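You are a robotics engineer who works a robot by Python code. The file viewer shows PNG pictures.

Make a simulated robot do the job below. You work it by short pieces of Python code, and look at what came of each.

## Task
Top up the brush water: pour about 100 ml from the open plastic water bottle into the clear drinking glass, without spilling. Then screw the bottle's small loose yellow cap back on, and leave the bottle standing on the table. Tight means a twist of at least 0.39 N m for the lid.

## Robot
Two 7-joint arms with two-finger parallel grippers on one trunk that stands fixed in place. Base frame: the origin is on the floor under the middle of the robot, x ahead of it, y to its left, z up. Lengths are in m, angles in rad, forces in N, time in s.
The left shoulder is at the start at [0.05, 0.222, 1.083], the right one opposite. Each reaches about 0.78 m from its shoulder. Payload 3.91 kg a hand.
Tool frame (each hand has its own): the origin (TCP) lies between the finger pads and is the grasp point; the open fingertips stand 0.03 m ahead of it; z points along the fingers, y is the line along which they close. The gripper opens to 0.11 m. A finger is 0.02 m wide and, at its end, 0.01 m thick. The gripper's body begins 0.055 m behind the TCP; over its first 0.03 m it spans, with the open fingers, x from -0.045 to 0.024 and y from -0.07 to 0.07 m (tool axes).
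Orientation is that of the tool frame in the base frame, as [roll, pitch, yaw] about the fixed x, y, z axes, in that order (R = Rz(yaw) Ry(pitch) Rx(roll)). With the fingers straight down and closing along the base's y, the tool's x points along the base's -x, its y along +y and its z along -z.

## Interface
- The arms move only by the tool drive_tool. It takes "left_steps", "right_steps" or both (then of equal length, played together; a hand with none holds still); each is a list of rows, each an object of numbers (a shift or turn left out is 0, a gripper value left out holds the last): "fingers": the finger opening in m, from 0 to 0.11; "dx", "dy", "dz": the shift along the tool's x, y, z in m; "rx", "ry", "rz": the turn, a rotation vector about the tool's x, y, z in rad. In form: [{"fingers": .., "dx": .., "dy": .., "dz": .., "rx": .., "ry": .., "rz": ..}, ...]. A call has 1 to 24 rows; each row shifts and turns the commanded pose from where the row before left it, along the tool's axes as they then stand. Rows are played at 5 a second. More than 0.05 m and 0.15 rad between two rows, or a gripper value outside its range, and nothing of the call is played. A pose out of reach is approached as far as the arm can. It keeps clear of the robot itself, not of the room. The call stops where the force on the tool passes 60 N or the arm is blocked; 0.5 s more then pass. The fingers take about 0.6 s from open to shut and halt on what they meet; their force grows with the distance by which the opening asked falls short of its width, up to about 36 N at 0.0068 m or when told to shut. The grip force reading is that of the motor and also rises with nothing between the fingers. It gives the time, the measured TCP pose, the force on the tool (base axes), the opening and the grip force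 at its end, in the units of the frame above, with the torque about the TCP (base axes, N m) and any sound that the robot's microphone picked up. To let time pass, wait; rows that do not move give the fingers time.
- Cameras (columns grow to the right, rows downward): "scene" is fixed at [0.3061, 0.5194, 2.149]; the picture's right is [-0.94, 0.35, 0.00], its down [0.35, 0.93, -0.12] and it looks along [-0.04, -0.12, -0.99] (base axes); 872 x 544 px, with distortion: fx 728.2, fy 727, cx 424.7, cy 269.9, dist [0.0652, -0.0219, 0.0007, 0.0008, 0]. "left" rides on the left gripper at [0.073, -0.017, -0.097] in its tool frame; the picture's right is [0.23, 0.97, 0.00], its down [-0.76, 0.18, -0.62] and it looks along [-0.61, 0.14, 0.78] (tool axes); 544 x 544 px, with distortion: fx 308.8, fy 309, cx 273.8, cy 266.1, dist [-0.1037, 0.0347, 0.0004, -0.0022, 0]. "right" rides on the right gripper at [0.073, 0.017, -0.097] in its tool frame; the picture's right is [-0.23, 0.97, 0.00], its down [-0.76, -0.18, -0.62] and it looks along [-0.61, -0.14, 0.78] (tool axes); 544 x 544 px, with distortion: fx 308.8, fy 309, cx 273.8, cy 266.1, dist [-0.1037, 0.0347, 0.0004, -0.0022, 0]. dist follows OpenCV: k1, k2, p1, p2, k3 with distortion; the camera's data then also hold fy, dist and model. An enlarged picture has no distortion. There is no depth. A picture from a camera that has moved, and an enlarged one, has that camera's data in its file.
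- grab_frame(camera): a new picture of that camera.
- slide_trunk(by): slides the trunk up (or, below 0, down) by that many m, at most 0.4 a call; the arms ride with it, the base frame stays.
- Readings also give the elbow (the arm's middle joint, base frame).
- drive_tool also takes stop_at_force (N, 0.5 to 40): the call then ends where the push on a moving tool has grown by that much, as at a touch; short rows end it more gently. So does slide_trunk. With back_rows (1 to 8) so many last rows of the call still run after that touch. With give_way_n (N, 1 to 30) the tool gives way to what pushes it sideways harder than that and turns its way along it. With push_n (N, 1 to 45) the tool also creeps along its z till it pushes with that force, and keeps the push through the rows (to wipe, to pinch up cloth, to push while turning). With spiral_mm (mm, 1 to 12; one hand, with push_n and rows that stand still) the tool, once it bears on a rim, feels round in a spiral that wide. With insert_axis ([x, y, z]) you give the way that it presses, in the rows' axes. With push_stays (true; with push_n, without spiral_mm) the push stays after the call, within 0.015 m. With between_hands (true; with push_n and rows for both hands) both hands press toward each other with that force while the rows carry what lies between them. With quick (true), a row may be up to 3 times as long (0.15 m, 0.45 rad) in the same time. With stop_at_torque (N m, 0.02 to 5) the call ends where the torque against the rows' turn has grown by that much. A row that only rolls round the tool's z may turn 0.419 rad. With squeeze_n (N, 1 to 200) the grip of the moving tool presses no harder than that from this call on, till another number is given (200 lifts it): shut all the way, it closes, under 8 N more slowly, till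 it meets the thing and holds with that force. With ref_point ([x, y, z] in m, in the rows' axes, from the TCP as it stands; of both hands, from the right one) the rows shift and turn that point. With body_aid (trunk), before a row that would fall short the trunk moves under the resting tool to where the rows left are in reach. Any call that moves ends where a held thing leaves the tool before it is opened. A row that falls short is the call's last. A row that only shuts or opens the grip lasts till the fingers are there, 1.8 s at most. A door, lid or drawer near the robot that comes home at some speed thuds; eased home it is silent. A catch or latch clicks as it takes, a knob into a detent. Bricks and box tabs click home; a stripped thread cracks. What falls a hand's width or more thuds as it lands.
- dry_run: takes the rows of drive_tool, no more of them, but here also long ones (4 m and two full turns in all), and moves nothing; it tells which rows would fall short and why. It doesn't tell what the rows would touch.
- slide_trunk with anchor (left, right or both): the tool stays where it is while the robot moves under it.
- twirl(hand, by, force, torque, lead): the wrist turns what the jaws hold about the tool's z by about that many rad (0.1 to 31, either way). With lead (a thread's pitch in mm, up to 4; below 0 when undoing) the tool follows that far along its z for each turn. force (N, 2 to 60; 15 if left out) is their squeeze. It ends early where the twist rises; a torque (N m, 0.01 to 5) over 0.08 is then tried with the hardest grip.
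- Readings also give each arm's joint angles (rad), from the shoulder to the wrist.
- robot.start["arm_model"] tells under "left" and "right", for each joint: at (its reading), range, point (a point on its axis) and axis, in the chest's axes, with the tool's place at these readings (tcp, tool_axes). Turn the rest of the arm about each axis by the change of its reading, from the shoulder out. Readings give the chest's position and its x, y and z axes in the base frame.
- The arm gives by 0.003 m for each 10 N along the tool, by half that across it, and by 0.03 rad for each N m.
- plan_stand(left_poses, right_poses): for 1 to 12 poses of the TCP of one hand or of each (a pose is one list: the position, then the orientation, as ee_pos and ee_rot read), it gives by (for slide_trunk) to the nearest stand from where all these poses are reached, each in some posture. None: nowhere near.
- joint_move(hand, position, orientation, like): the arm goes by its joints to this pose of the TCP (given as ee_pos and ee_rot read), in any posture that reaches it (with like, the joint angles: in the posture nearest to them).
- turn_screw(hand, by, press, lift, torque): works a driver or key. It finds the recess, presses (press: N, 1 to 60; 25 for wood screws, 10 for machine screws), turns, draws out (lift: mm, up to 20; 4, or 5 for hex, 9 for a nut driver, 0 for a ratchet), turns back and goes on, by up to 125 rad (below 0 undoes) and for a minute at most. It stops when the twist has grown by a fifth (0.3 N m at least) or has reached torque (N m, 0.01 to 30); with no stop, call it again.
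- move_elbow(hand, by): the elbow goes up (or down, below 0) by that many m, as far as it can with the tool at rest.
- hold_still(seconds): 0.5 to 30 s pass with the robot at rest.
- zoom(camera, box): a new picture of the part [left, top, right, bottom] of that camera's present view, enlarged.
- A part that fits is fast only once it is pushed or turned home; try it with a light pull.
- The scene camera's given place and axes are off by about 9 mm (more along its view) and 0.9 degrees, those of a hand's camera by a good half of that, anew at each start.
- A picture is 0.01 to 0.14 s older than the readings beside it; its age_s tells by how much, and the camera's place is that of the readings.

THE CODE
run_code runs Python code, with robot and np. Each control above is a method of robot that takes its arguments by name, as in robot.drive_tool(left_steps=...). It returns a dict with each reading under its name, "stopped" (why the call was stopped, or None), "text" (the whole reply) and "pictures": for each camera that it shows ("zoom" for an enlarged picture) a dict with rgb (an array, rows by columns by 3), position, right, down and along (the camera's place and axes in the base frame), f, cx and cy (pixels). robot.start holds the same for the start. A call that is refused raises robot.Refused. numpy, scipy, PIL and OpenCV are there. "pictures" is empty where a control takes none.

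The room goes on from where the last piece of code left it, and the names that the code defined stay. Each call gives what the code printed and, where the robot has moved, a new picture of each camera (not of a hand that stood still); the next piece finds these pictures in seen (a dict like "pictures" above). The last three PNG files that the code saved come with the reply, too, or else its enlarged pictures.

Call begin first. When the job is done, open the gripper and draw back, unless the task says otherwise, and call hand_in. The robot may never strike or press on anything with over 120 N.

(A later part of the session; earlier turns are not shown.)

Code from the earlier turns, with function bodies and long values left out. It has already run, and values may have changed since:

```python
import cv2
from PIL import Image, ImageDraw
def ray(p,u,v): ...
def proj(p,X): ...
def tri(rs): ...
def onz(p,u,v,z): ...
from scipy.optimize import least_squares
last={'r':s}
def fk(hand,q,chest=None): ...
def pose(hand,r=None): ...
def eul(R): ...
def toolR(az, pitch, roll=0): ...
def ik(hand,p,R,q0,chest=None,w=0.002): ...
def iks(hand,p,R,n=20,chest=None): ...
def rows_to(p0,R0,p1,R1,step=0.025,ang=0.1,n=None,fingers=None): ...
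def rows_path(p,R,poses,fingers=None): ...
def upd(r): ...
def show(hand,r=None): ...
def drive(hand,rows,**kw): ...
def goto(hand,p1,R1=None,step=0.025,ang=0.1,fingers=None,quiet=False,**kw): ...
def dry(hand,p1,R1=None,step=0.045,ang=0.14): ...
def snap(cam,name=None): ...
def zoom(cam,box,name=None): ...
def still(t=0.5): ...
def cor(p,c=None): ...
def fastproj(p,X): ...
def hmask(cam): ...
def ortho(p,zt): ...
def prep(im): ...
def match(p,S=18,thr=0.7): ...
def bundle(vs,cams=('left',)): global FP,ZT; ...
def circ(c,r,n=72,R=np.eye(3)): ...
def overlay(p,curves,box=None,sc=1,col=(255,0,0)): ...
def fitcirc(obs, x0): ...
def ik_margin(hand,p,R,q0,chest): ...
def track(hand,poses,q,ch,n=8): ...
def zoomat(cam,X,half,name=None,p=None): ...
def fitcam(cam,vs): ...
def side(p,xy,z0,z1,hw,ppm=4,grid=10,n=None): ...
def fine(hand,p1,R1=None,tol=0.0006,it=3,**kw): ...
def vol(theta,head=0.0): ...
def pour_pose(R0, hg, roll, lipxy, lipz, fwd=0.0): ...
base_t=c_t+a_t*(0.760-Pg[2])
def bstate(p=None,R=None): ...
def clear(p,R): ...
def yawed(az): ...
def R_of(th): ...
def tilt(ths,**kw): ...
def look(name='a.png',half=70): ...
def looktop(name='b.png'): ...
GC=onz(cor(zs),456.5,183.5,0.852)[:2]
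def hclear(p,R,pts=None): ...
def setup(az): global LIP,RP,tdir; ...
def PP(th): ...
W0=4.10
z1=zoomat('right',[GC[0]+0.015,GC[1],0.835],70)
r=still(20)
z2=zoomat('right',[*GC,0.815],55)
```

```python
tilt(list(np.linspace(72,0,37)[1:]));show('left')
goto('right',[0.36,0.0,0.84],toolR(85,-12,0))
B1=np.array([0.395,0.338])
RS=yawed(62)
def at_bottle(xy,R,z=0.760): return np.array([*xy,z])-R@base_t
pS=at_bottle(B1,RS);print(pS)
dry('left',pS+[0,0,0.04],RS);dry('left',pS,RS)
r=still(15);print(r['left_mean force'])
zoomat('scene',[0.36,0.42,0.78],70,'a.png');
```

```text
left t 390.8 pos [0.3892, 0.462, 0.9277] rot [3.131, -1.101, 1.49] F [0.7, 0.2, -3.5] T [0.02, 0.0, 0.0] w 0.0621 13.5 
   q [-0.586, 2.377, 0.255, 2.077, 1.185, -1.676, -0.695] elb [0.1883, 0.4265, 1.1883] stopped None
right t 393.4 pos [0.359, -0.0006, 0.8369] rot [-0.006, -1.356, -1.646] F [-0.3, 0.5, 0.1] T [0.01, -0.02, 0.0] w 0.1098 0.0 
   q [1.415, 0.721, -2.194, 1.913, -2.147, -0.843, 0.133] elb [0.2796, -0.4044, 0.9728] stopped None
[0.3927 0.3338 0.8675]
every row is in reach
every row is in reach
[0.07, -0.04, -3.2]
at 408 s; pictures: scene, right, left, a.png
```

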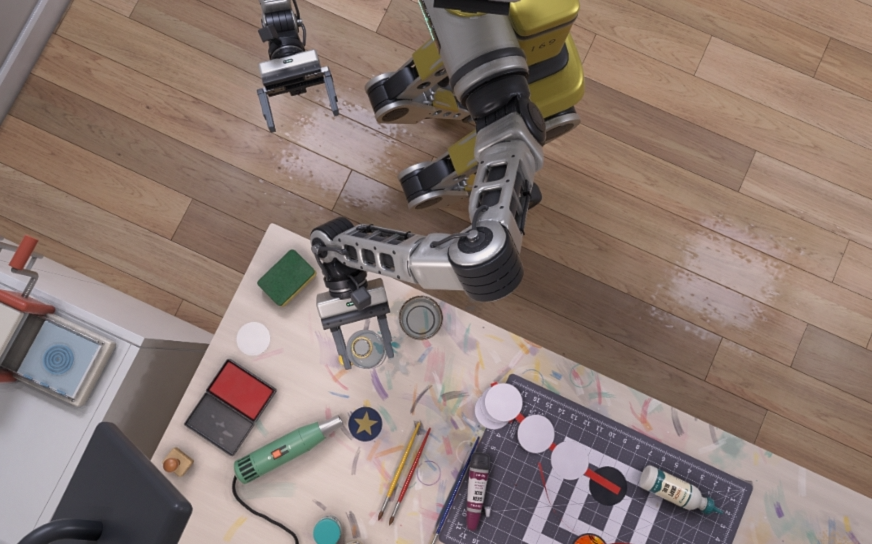

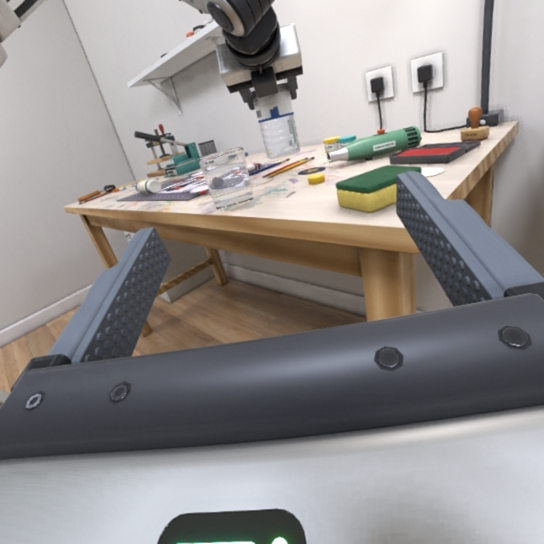

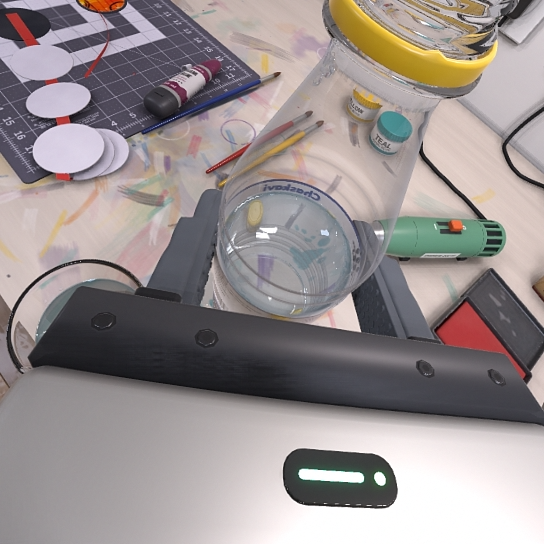

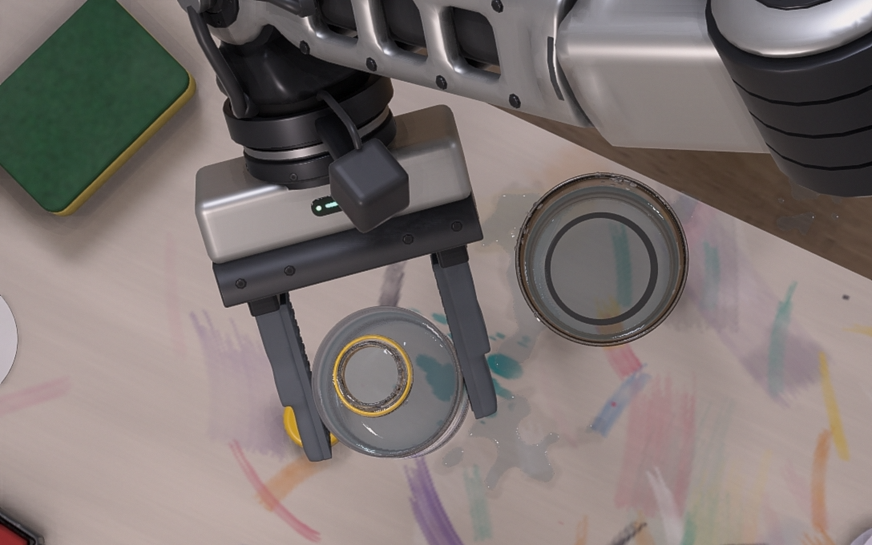

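```python
goto('left',pS+[0,0,0.05],RS,step=0.007,ang=0.03)
goto('left',pS+[0,0,0.012],RS,step=0.006)
still();print(bstate()[0])
zz=zoomat('right',[*B1,0.84],100,'a.png')
```

```text
left t 412.4 pos [0.3934, 0.3331, 0.9209] rot [3.135, -1.096, 1.092] F [0.4, -0.6, -3.5] T [0.0, 0.04, -0.02] w 0.0621 13.5 
   q [-0.756, 2.492, 0.585, 2.332, 1.126, -1.763, -0.588] elb [0.228, 0.3924, 1.1863] stopped None
left t 414.3 pos [0.3948, 0.3328, 0.8776] rot [3.138, -1.106, 1.079] F [0.3, -0.1, -2.6] T [-0.03, 0.0, 0.01] w 0.0621 13.6 
   q [-0.888, 2.539, 0.543, 2.314, 1.044, -1.747, -0.469] elb [0.2539, 0.382, 1.1655] stopped None
0.34474409873684286
at 415 s; pictures: scene, left, a.png
```

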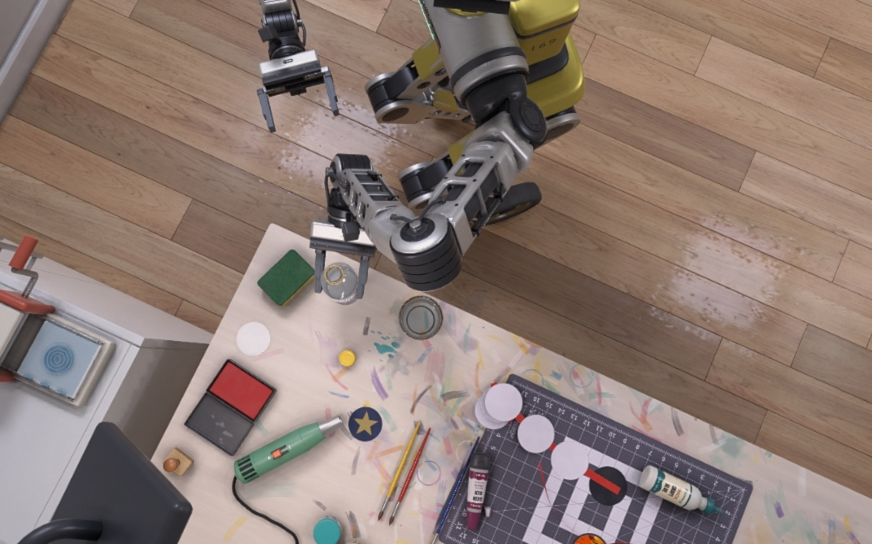

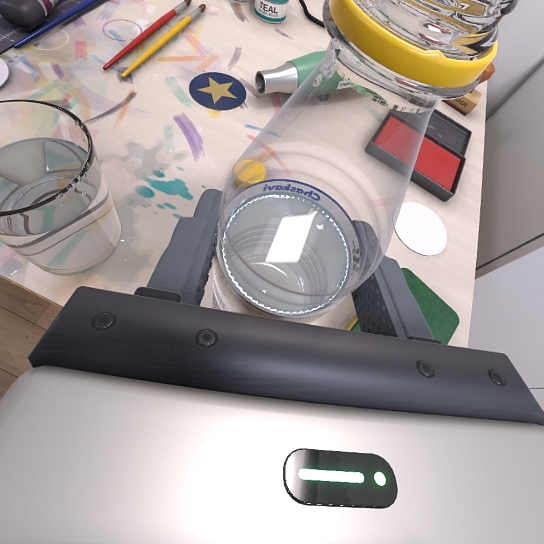

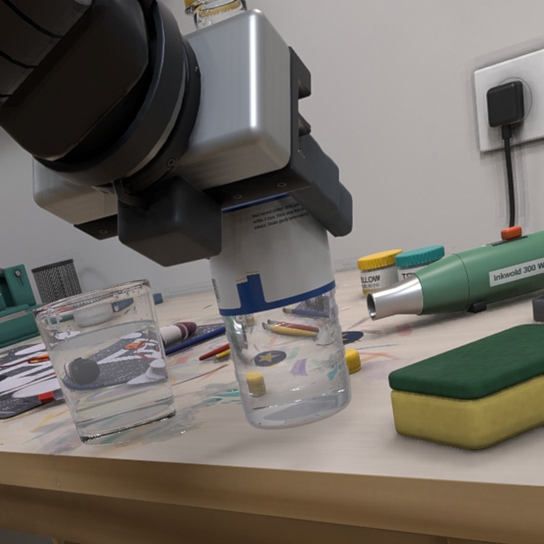

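```python
p0,R0=pose('left')
r=drive('left',rows_to(p0,R0,p0+[0,0,-0.015],RS,n=15),stop_at_force=3);r=still(2);show('left');print(r['left_mean force'],bstate()[0])
```

```text
STOPPED stopped in row 12 (left hand): the force on the tool changed by as much as was asked; the commanded pose now lies on the row's line, as far along as the tool got
left t 419.7 pos [0.3942, 0.3344, 0.8683] rot [3.138, -1.106, 1.079] F [-1.0, 0.5, -2.9] T [0.0, 0.04, 0.01] w 0.0621 13.1 
   q [-0.918, 2.548, 0.532, 2.307, 1.026, -1.742, -0.445] elb [0.26, 0.3812, 1.1618] stopped None
[0.04, 0.03, -3.15] 0.34474409873684286
at 420 s; pictures: scene, left
```

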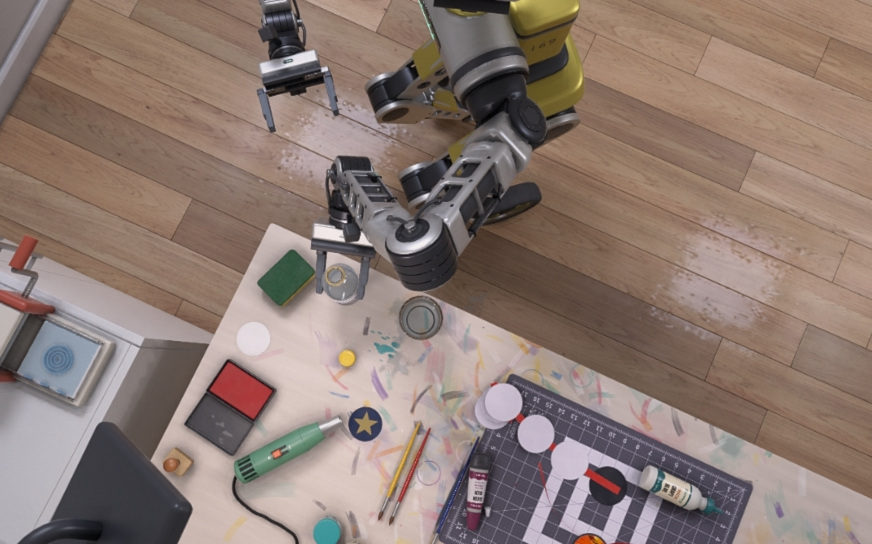

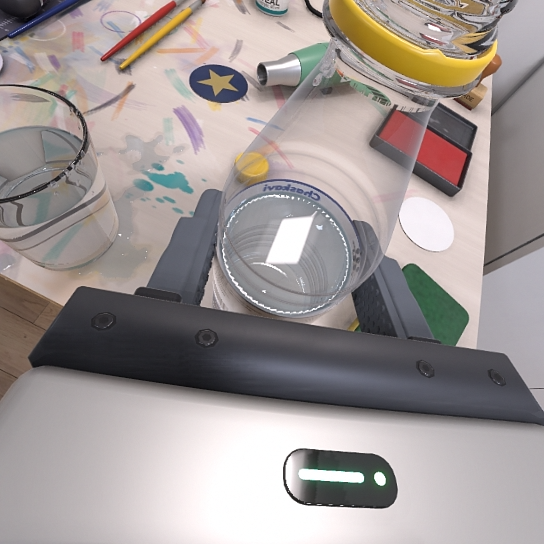

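```python
for i in range(4):
    p0,R0=pose('left');drive('left',rows_to(p0,R0,p0+[0,0,-0.001],R0,n=2));r=still(1);print(r['left_ee_pos'],r['left_mean force'])
    if r['left_mean force'][2]>-1.5:break
if r['left_mean force'][2]>-1.5:
    drive('left',[dict(fingers=0.066),dict(fingers=0.072),dict(fingers=0.08),dict(fingers=0.095)]);still();show('left')
    p0,R0=pose('left')
    dry('left',p0+[0,0,0.16],R0)
```

```text
[0.3943, 0.3343, 0.868] [0.54, 0.67, 0.18]
left t 423.2 pos [0.3943, 0.3343, 0.8678] rot [3.137, -1.103, 1.08] F [0.1, -0.1, 0.1] T [-0.02, -0.02, -0.03] w 0.0948 0.1 
   q [-0.951, 2.505, 0.578, 2.307, 1.0, -1.785, -0.473] elb [0.2633, 0.3909, 1.1487] stopped None
every row is in reach
at 423 s; pictures: scene, left
```

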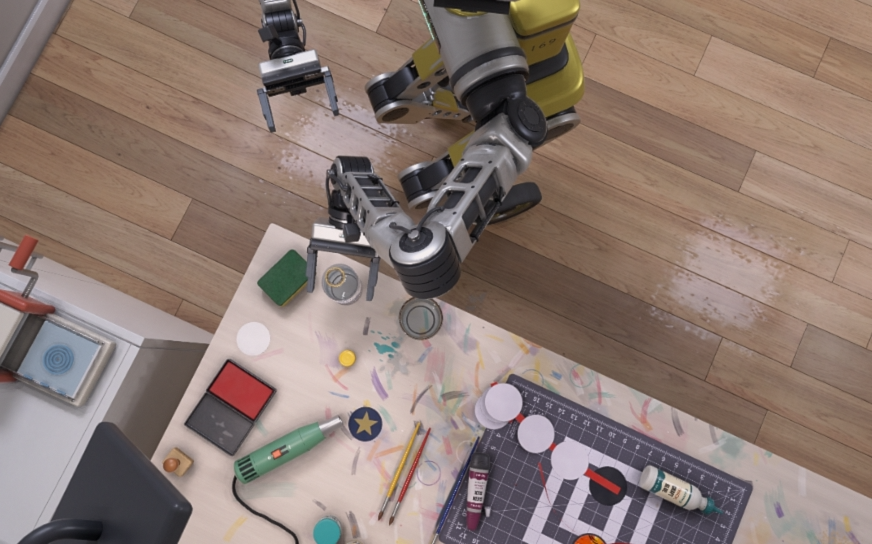

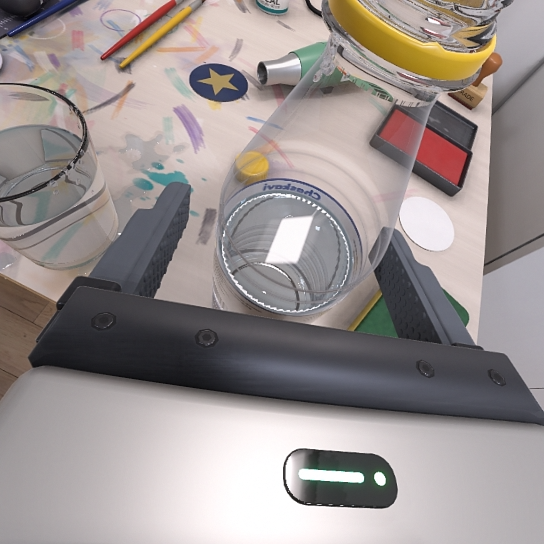

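```python
goto('left',p0+[0,0,0.17],R0,step=0.012,stop_at_force=4) 
goto('left',[0.40,0.36,1.08],toolR(120,90),step=0.02,ang=0.1)
goto('left',[0.396,0.339,1.06],toolR(180,90),step=0.02,ang=0.12);still()
M1=zoomat('left',[0.396,0.339,0.973],50,'a.png')
RH=toolR(78,8)
PH=np.array([0.396,0.339,0.842])
dry('right',PH-0.1*RH[:,2],RH);dry('right',PH,RH)
```

```text
left t 430.3 pos [0.3948, 0.3344, 1.0375] rot [3.135, -1.101, 1.084] F [0.3, 0.9, 0.5] T [-0.01, -0.02, 0.0] w 0.0948 0.1 
   q [-0.457, 2.395, 0.724, 2.264, 1.3, -1.847, -0.962] elb [0.1631, 0.4124, 1.2171] stopped None
left t 433.8 pos [0.3997, 0.3608, 1.0802] rot [-3.135, 0.0, 2.096] F [-0.2, -0.4, 0.0] T [0.0, -0.04, 0.0] w 0.0948 0.1 
   q [-0.414, 2.206, 0.77, 1.524, 2.159, -1.826, -0.648] elb [0.1385, 0.4556, 1.1887] stopped None
left t 436.0 pos [0.3946, 0.3396, 1.0597] rot [3.138, 0.003, -3.141] F [-0.3, 0.4, -0.8] T [-0.02, -0.02, -0.02] w 0.0948 0.0 
   q [-0.311, 2.276, 0.585, 1.637, 2.246, -1.672, 0.424] elb [0.1254, 0.4416, 1.2074] stopped None
every row is in reach
every row is in reach
at 437 s; pictures: scene, left, a.png
```

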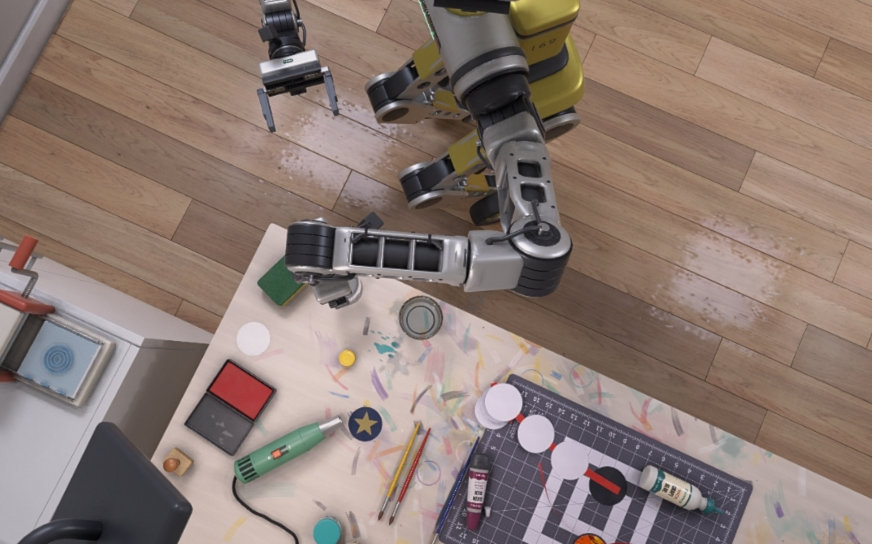

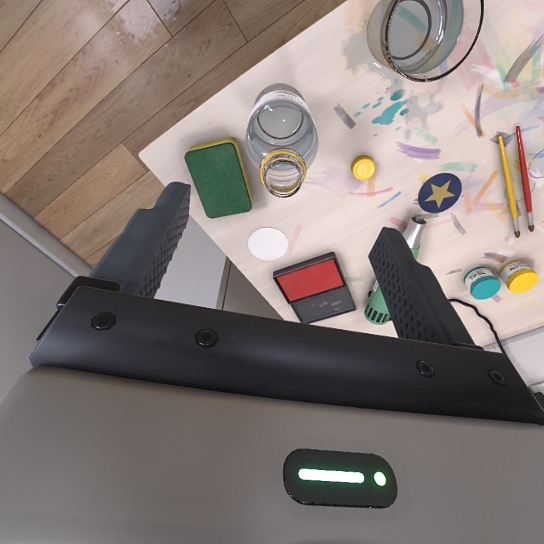

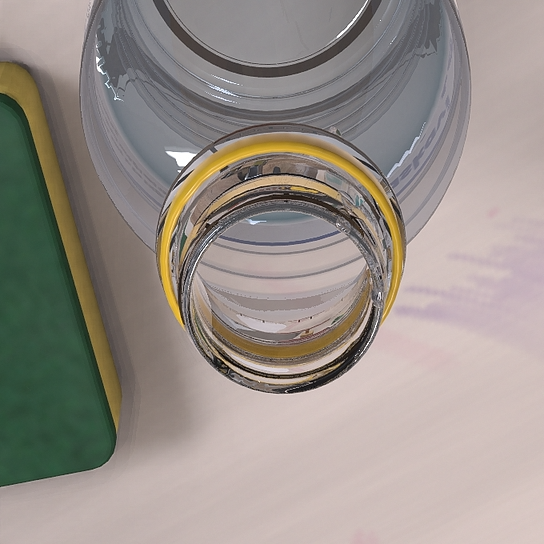

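```python
print(onz(cor(M1),283,296,0.973))
B1=onz(cor(M1),283,296,0.973)[:2]
PH=np.array([*B1,0.845])-0.004*np.array([np.cos(np.radians(78)),np.sin(np.radians(78)),0])
goto('right',PH-0.10*RH[:,2],RH,fingers=0.095);still()
p=snap('right');overlay(p,[circ([*B1,z_],0.032) for z_ in(0.765,0.822,0.873)],box=(60,0,500,330),sc=2).save('a.png')
snap('left','b.png');
```

```text
[0.3974 0.3406 0.973 ]
right t 439.0 pos [0.3776, 0.2405, 0.8573] rot [3.137, -1.429, 1.362] F [0.0, 0.4, -1.4] T [0.0, 0.0, 0.01] w 0.0949 0.0 
   q [1.518, 0.019, -1.97, 1.669, -0.731, -0.398, -0.852] elb [0.3479, -0.2114, 0.9981] stopped None
at 439 s; pictures: scene, right, a.png, b.png
```

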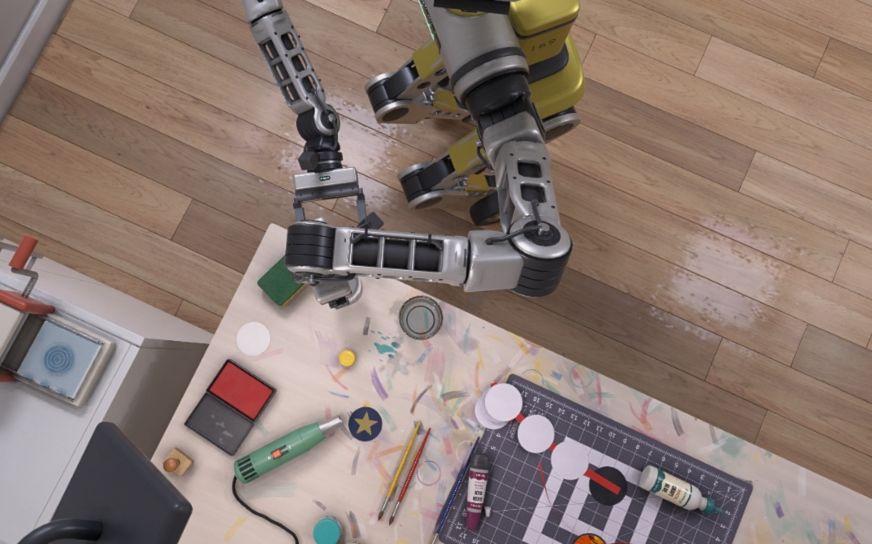

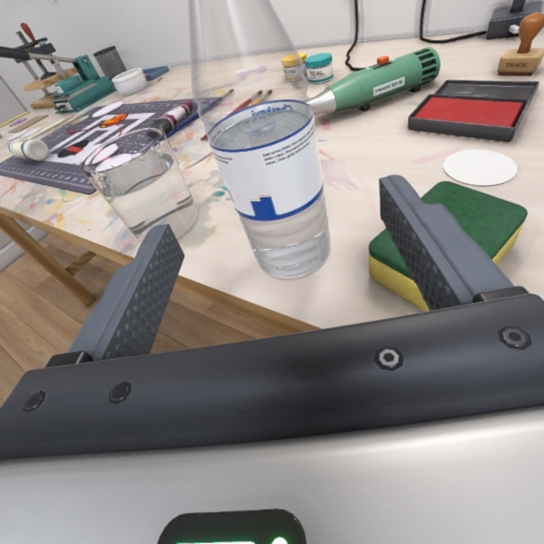

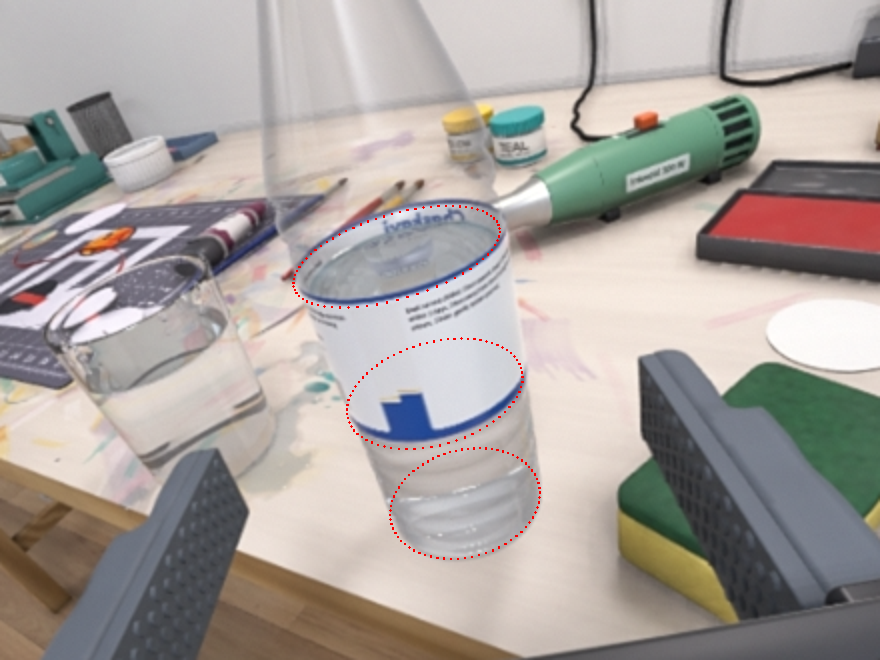

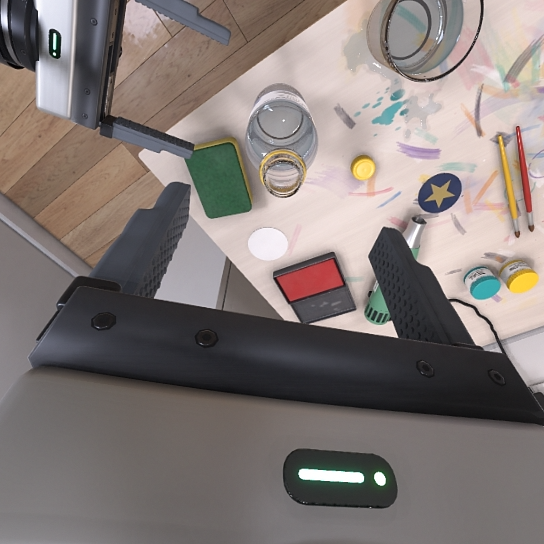

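```python
PH=PH+0.0005*RH[:,1]
goto('right',PH,RH,step=0.006,stop_at_force=4);still();show('right');print(PH)
snap('right','a.png')
if not last['r']['stopped']:
    drive('right',[dict(fingers=0.085),dict(fingers=0.078),dict(fingers=0.072)],squeeze_n=22)
    drive('right',[dict(fingers=0.0)],squeeze_n=22);r=still(3);show('right');print(r['right_mean force'])
M2=zoomat('left',[*B1,0.973],50,'b.png')
```

```text
right t 443.9 pos [0.3954, 0.3347, 0.846] rot [-3.138, -1.431, 1.356] F [-0.6, 0.6, -0.1] T [0.01, 0.0, -0.02] w 0.0949 0.2 
   q [1.368, -0.274, -1.866, 1.21, -0.824, -0.223, -0.813] elb [0.3257, -0.1221, 0.9559] stopped None
right t 444.4 pos [0.3954, 0.335, 0.8459] rot [3.137, -1.431, 1.36] F [0.3, 0.4, 0.4] T [0.0, 0.02, -0.02] w 0.0949 0.0 
   q [1.368, -0.274, -1.868, 1.208, -0.822, -0.225, -0.815] elb [0.3257, -0.1221, 0.9559] stopped None
[0.3971 0.3366 0.845 ]
right t 449.4 pos [0.3953, 0.335, 0.8462] rot [3.137, -1.431, 1.36] F [0.7, 0.4, 0.9] T [0.02, 0.0, -0.02] w 0.0595 20.2 
   q [1.368, -0.274, -1.866, 1.208, -0.822, -0.225, -0.815] elb [0.3257, -0.1221, 0.9559] stopped None
[0.05, -0.01, 0.14]
at 449 s; pictures: scene, right, a.png, b.png
```

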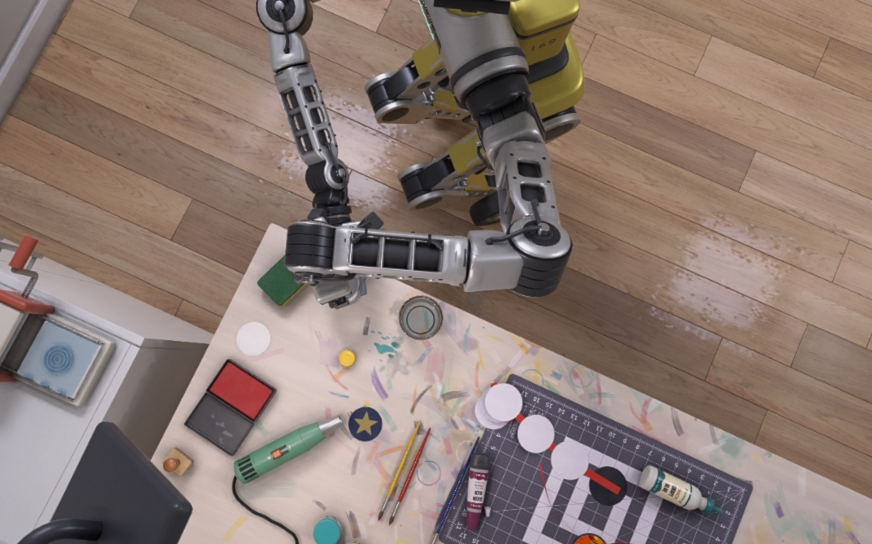

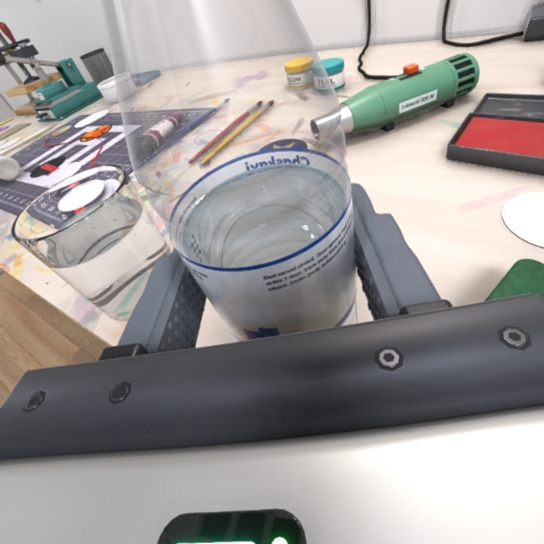

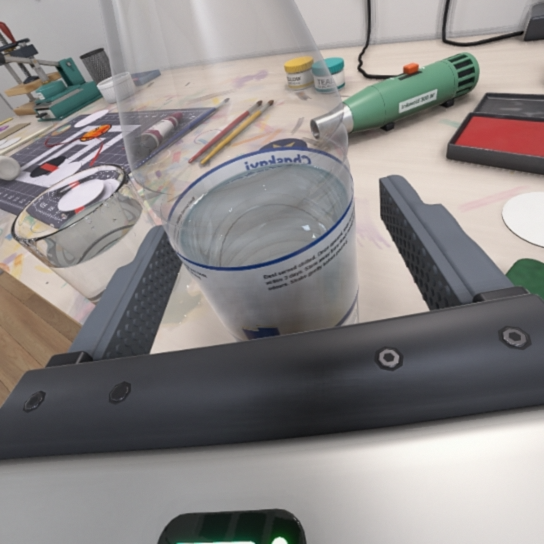

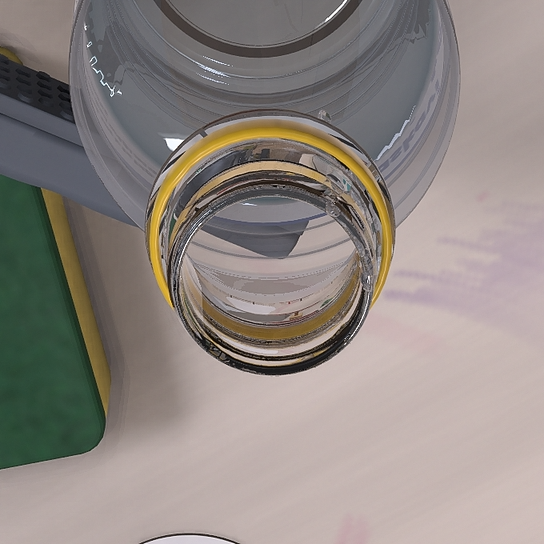

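```python
MV=[]
for az in(270,180,90):
    goto('left',[*B1,1.025],toolR(az,90),ang=0.14);still();MV.append(zoomat('left',[*B1,0.973],60))
Image.fromarray(np.hstack([np.array(overlay(v,[circ([*B1,0.973],0.0125,36)])) for v in MV])).save('a.png')
```

```text
left t 452.2 pos [0.3981, 0.3396, 1.0237] rot [3.139, 0.0, -1.566] F [-0.8, 1.3, 0.7] T [0.01, 0.0, -0.01] w 0.0948 0.1 
   q [-0.267, 2.346, 0.389, 1.702, 2.311, -1.501, 1.941] elb [0.1216, 0.4309, 1.223] stopped None
left t 455.4 pos [0.3984, 0.3411, 1.0262] rot [-3.139, 0.001, 3.136] F [0.4, 0.3, -0.3] T [-0.03, 0.01, 0.0] w 0.0948 0.0 
   q [-0.394, 2.19, 0.649, 1.703, 2.159, -1.644, 0.471] elb [0.1346, 0.4572, 1.1818] stopped None
left t 458.6 pos [0.3954, 0.3398, 1.0254] rot [3.14, -0.001, 1.572] F [-0.6, -0.1, -0.5] T [0.03, -0.01, 0.0] w 0.0948 0.1 
   q [-0.524, 2.108, 0.857, 1.716, 2.068, -1.738, -1.03] elb [0.1439, 0.4722, 1.1575] stopped None
at 459 s; pictures: scene, left, a.png
```

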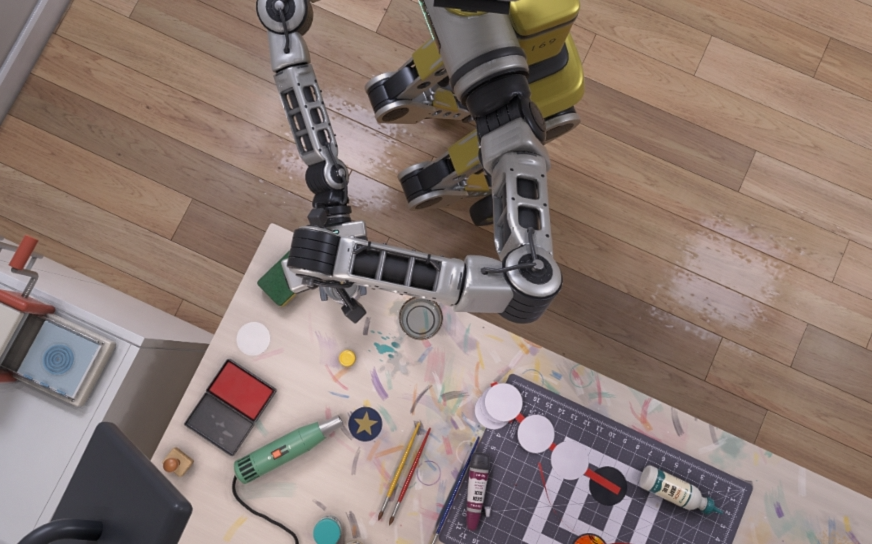

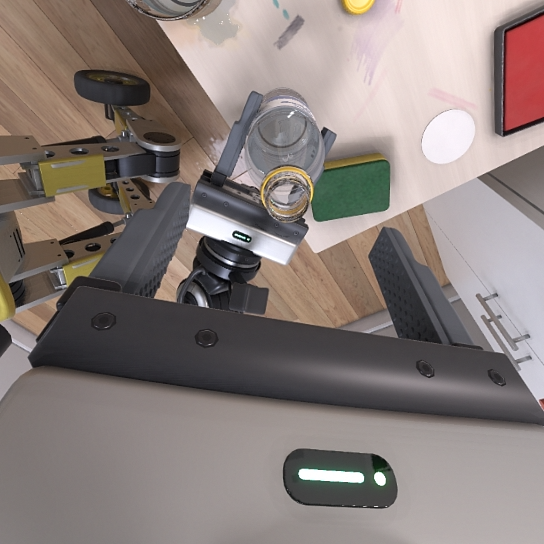

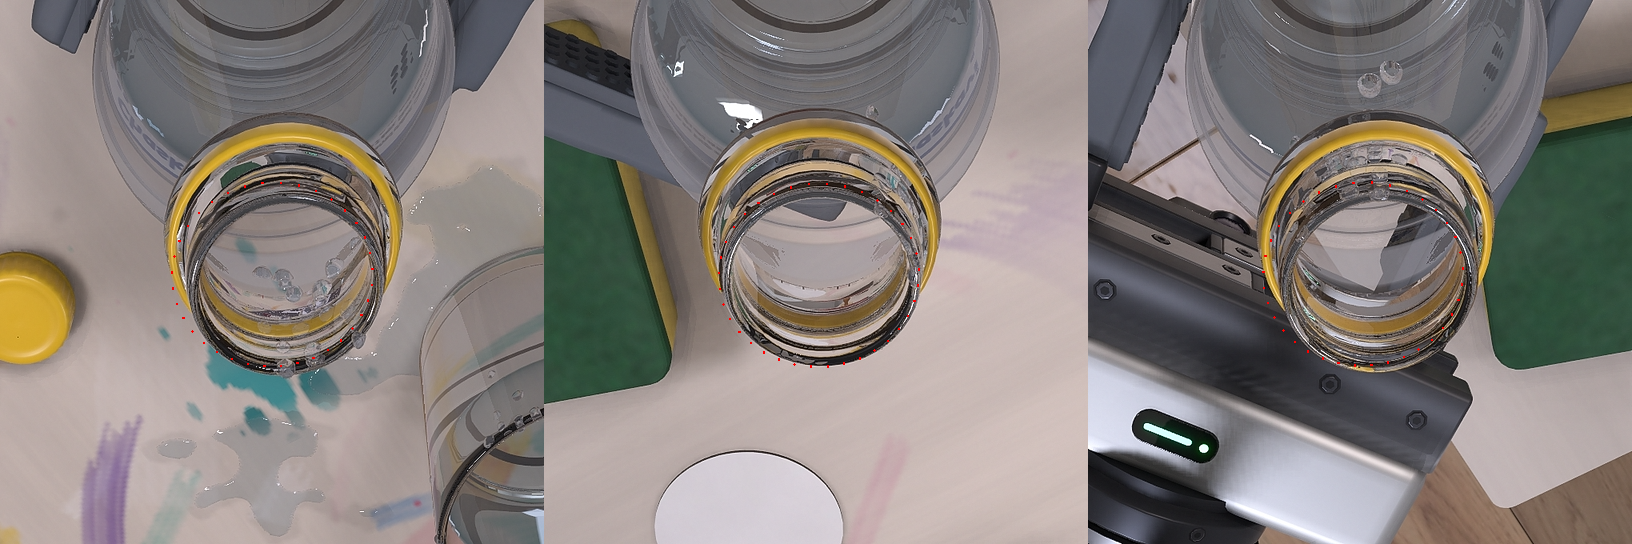

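```python
A=[];b=[]
for v,uv in zip(MV,[(286,283.5),(277.5,276.5),(293,281)]):
    X=onz(cor(v),*uv,0.973);R=v['tR'];print(X)
    A.append(np.c_[np.eye(2),R[:2,:2]]);b.append(X[:2])
sol,res,_,_=np.linalg.lstsq(np.vstack(A),np.concatenate(b),rcond=None);print(sol,np.sqrt(res))
MO=sol[:2];BIAS=sol[2:]
goto('left',[*B1,1.06],toolR(90,90))
goto('left',[0.44,0.47,1.05],toolR(90,90),fingers=0.055)
dry('left',[0.44,0.465,0.79],toolR(90,90))
goto('left',[0.44,0.465,0.85],toolR(90,90),step=0.015,stop_at_force=5);still()
C1=zoomat('left',[0.44,0.465,0.773],50);overlay(C1,[circ([0.44,0.465,0.773],0.0135,36),[[0.44,0.465,0.773]]]).save('a.png')
```

```text
[0.3955 0.3408 0.973 ]
[0.397  0.3409 0.973 ]
[0.3998 0.3407 0.973 ]
[0.3975 0.3403 0.0001 0.0016] [0.0015]
left t 459.9 pos [0.3975, 0.3418, 1.06] rot [3.142, -0.002, 1.565] F [0.5, 0.0, -0.1] T [-0.02, 0.03, -0.02] w 0.0948 0.0 
   q [-0.496, 2.162, 0.88, 1.62, 2.112, -1.808, -1.072] elb [0.1463, 0.4606, 1.1711] stopped None
left t 461.7 pos [0.4422, 0.4717, 1.0487] rot [-3.139, -0.004, 1.572] F [-0.6, -0.3, -0.2] T [-0.01, 0.03, -0.01] w 0.0612 0.0 
   q [-0.644, 2.159, 0.841, 1.147, 1.955, -1.85, -1.534] elb [0.165, 0.4618, 1.1514] stopped None
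every row is in reach
left t 470.1 pos [0.4386, 0.4605, 0.8516] rot [-3.14, 0.004, 1.572] F [-0.2, -0.1, 1.1] T [0.01, -0.01, 0.0] w 0.055 0.1 
   q [-0.871, 1.963, 0.696, 1.489, 1.845, -1.388, -1.396] elb [0.1559, 0.4914, 1.0912] stopped None
at 471 s; pictures: scene, left, a.png
```

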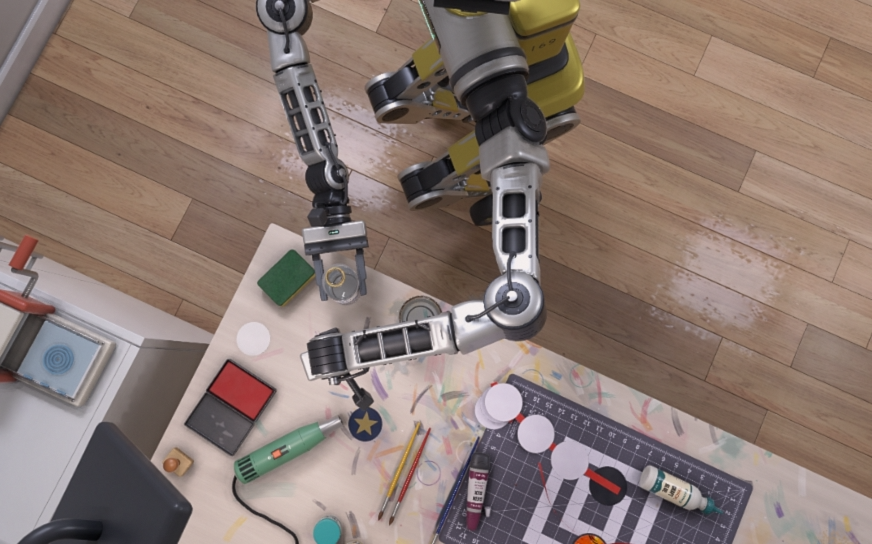

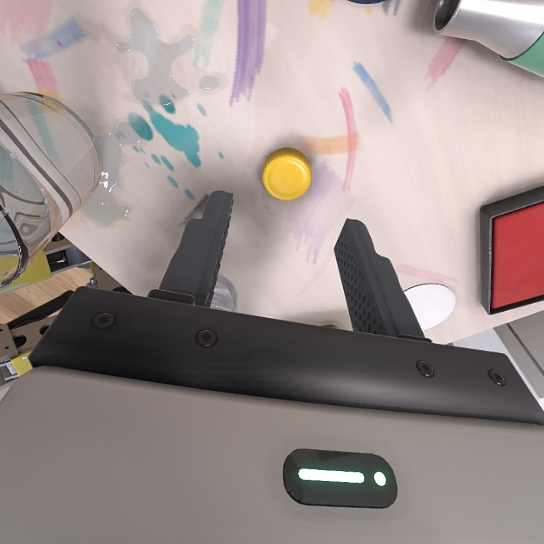

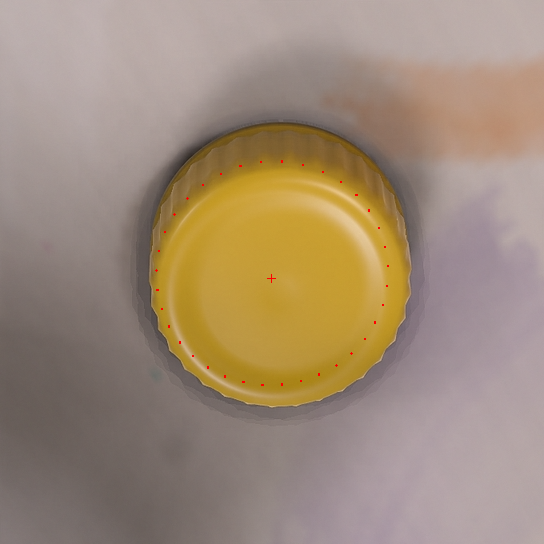

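```python
from scipy.optimize import minimize
def ymask(p):
    h=cv2.cvtColor(p['rgb'],cv2.COLOR_RGB2HSV)
    m=((h[...,0]>15)&(h[...,0]<32)&(h[...,1]>125)&(h[...,2]>40)).astype(np.uint8)
    m=cv2.morphologyEx(m,cv2.MORPH_CLOSE,np.ones((7,7),np.uint8))
    n,l,st,c=cv2.connectedComponentsWithStats(m);k=1+np.argmax(st[1:,4])
    cs,_=cv2.findContours((l==k).astype(np.uint8),cv2.RETR_EXTERNAL,cv2.CHAIN_APPROX_NONE)
    return cv2.convexHull(cs[0])[:,0].astype(float)
CP=[(0.0,0.0155),(0.0008,0.0159),(0.0102,0.0158),(0.012,0.0148),(0.013,0.013)]
DIRS=np.stack([np.cos(np.linspace(0,2*np.pi,48,endpoint=False)),np.sin(np.linspace(0,2*np.pi,48,endpoint=False))])
def capfit(p,c0,Rc=np.eye(3),free_z=False):
    sup=(ymask(p)@DIRS).max(0);pc=cor(p)
    def f(x):
        c=np.array(c0)+Rc@np.array([x[0],x[1],x[2] if free_z else 0])
        pts=np.vstack([circ(c+Rc[:,2]*h,r_+(0 if free_z else x[2]),48,Rc) for h,r_ in CP])
        return (fastproj(pc,pts)@DIRS).max(0)-sup
    o=least_squares(f,np.zeros(3),x_scale=1e-3,loss='soft_l1',f_scale=2)
    return np.array(c0)+Rc@np.array([o.x[0],o.x[1],o.x[2] if free_z else 0]),o.x[2],np.sqrt(np.mean(o.fun**2))
c,dr,e=capfit(C1,[0.44,0.465,0.76]);print(c,dr,e)
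CAP2=c[:2]-C1['tR'][:2,:2]@BIAS;print(CAP2)
RD=toolR(90,90)
goto('left',[*CAP2,0.81],RD,step=0.01)
fine('left',np.array([*CAP2,0.7935]),RD,step=0.004,stop_at_force=5)
C1=zoomat('left',[*CAP2,0.77],75,'a.png');c,dr,e=capfit(C1,[*CAP2,0.76]);p0,R0=pose('left');print(c,dr,e,'in tool',R0.T@(c-p0))
```

```text
[0.4414 0.4634 0.76  ] -0.0001721532671051763 0.7491550691199551
[0.4398 0.4633]
left t 472.1 pos [0.4399, 0.4636, 0.81] rot [-3.14, 0.004, 1.572] F [-0.4, -1.4, -0.4] T [0.01, 0.02, 0.0] w 0.055 0.0 
   q [-0.927, 1.995, 0.604, 1.477, 1.874, -1.243, -1.415] elb [0.1642, 0.4891, 1.0827] stopped None
left t 476.0 pos [0.4405, 0.4627, 0.7936] rot [3.139, -0.005, 1.575] F [-0.5, -0.3, -0.5] T [-0.01, -0.03, 0.02] w 0.055 0.0 
   q [-0.934, 2.025, 0.538, 1.48, 1.894, -1.168, -1.41] elb [0.1711, 0.4854, 1.0912] stopped None
[0.441  0.4629 0.76  ] -0.00013638656348490482 1.1226734951324027 in tool [-0.      0.0005  0.0336]
at 476 s; pictures: scene, left, a.png
```

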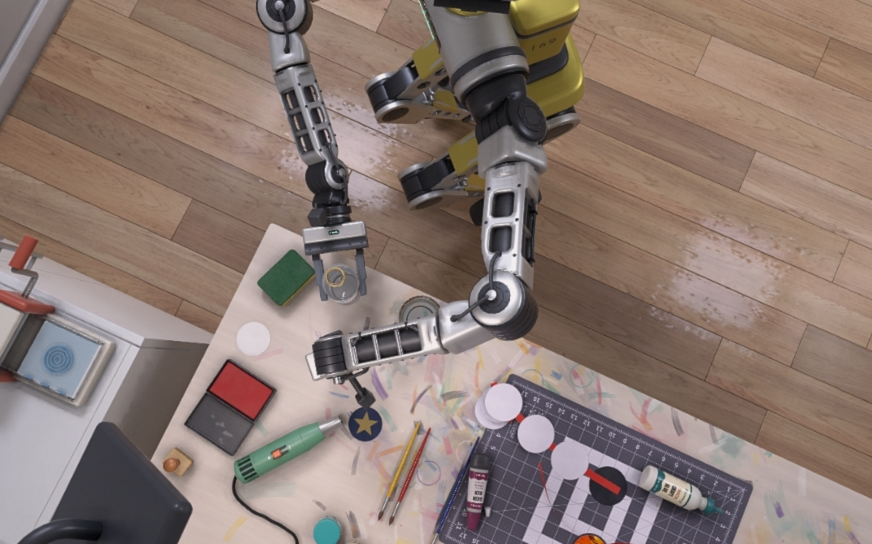

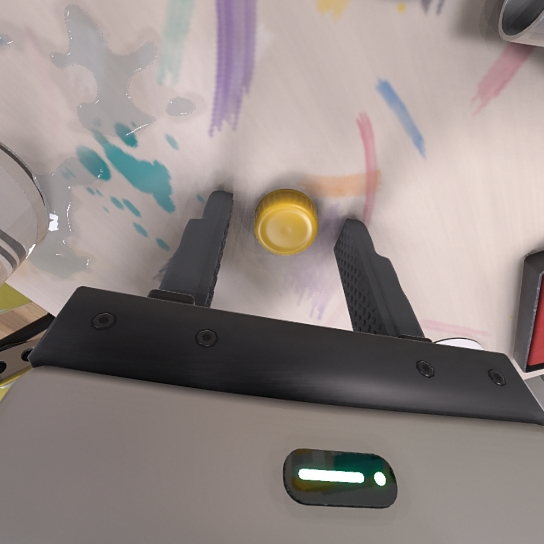

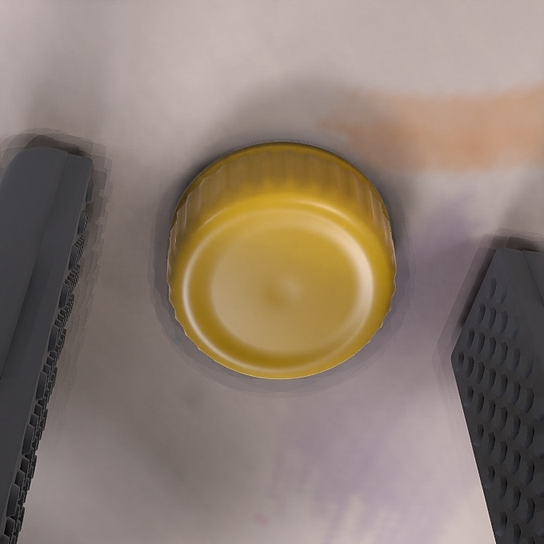

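```python
drive('left',[dict(dz=0.0008),dict(dz=0.0007)]);still();show('left')
drive('left',[dict(fingers=0.045),dict(fingers=0.038)],squeeze_n=20)
drive('left',[dict(fingers=0.0)],squeeze_n=20);r=still(1);show('left');print(r['left_mean force'])
Pc,Rc=pose('left')
C1=zoomat('left',[*CAP2,0.77],75);c,dr,e=capfit(C1,[*CAP2,0.76]);cap_t=Rc.T@(c-Pc);capax_t=Rc.T@np.array([0,0,1.]);print(c,dr,e,'in tool',cap_t,capax_t)
goto('left',Pc+[0,0,0.03],Rc,step=0.006);still()
p0,R0=pose('left');C2=zoomat('left',p0+R0@cap_t+[0,0,0.01],75,'a.png');c,dr,e=capfit(C2,p0+R0@cap_t,R0@Rc.T);print('in tool',R0.T@(c-p0),dr,e)
```

```text
left t 477.2 pos [0.4401, 0.4637, 0.7918] rot [3.139, -0.005, 1.575] F [0.1, -1.2, 0.0] T [0.02, 0.01, -0.02] w 0.055 0.1 
   q [-0.937, 2.025, 0.538, 1.48, 1.894, -1.164, -1.41] elb [0.1726, 0.482, 1.0887] stopped None
left t 479.9 pos [0.4401, 0.4636, 0.7919] rot [3.139, -0.005, 1.575] F [1.1, 0.8, -0.8] T [0.03, -0.01, -0.01] w 0.0306 16.9 
   q [-0.937, 2.025, 0.538, 1.48, 1.894, -1.164, -1.41] elb [0.1726, 0.482, 1.0887] stopped None
[-0.06, 0.04, -0.14]
[0.4417 0.4622 0.76  ] -0.00014474408831360934 1.6803157575513774 in tool [-0.0015  0.0015  0.0319] [ 0.005   0.0026 -1.    ]
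left t 481.4 pos [0.4388, 0.4639, 0.822] rot [3.139, -0.005, 1.575] F [-0.2, -1.0, 1.0] T [-0.01, 0.02, -0.03] w 0.0306 17.5 
   q [-0.855, 2.012, 0.539, 1.492, 1.895, -1.244, -1.41] elb [0.1617, 0.4872, 1.1008] stopped None
in tool [-0.001   0.0017  0.0319] -0.00022380028927040802 1.4663227144601731
at 482 s; pictures: scene, left, a.png
```

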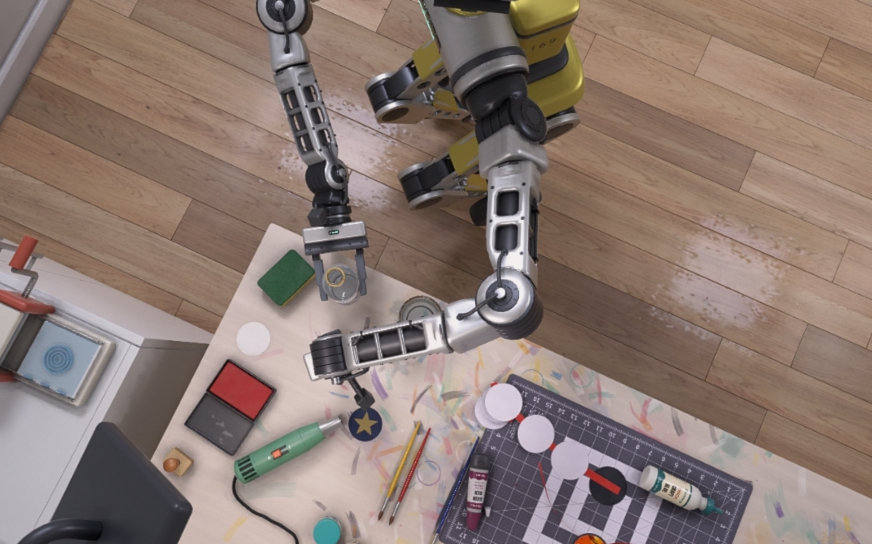

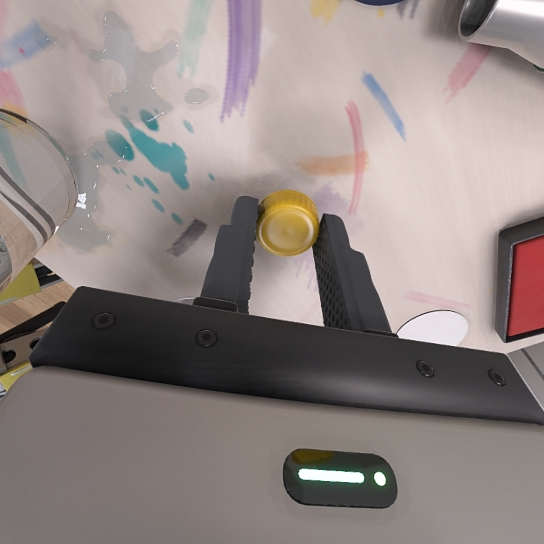

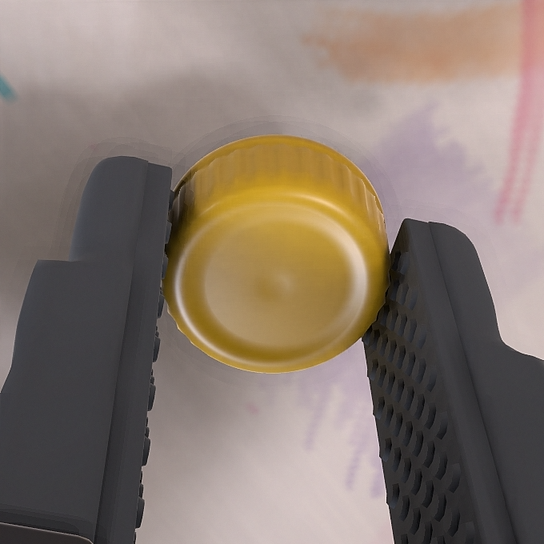

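```python
cap_true=np.array([-0.0013,0.0,0.0319])
goto('left',[0.44,0.465,1.06],RD,step=0.02)
goto('left',[*MO,1.06],toolR(190,90),ang=0.14)
RS0=toolR(300,90)
goto('left',[*MO,1.06],RS0,ang=0.14);still()
V1=zoomat('left',[*MO,0.985],65)
def mouth_ov(v): return np.array(overlay(v,[circ([*(MO+v['tR'][:2,:2]@BIAS),0.973],0.0122,36)]))
Image.fromarray(mouth_ov(V1)).save('a.png')
p0,R0=pose('left');c,dr,e=capfit(V1,p0+R0@cap_t,R0@Rc.T);print('in tool',R0.T@(c-p0),dr,e)
show('right')
```

```text
left t 484.8 pos [0.4398, 0.4652, 1.0608] rot [3.139, 0.003, 1.566] F [0.4, -0.5, -0.8] T [-0.01, -0.01, 0.01] w 0.0306 17.3 
   q [-0.545, 2.225, 0.661, 1.141, 2.077, -1.798, -1.566] elb [0.16, 0.4526, 1.1774] stopped None
left t 487.8 pos [0.3977, 0.3402, 1.0588] rot [3.14, 0.0, -2.97] F [0.2, -0.9, -0.8] T [0.0, 0.01, 0.02] w 0.0306 17.7 
   q [-0.272, 2.34, 0.482, 1.62, 2.311, -1.621, 0.538] elb [0.1254, 0.4301, 1.2214] stopped None
left t 491.1 pos [0.3963, 0.3406, 1.0596] rot [3.135, -0.001, -1.042] F [-0.2, 0.2, 0.0] T [-0.02, -0.01, 0.0] w 0.0306 17.0 
   q [-0.251, 2.374, 0.431, 1.614, 2.351, -1.599, 2.436] elb [0.1218, 0.423, 1.2269] stopped None
in tool [0.001  0.0018 0.0319] -0.0005536094211995647 6.741258094733997
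right t 491.6 pos [0.3954, 0.335, 0.8462] rot [-3.139, -1.432, 1.355] F [0.5, 0.1, -0.2] T [0.04, 0.02, -0.01] w 0.0595 20.6 
   q [1.375, -0.278, -1.876, 1.208, -0.838, -0.23, -0.789] elb [0.3252, -0.1222, 0.9544] stopped None
at 492 s; pictures: scene, left, a.png
```

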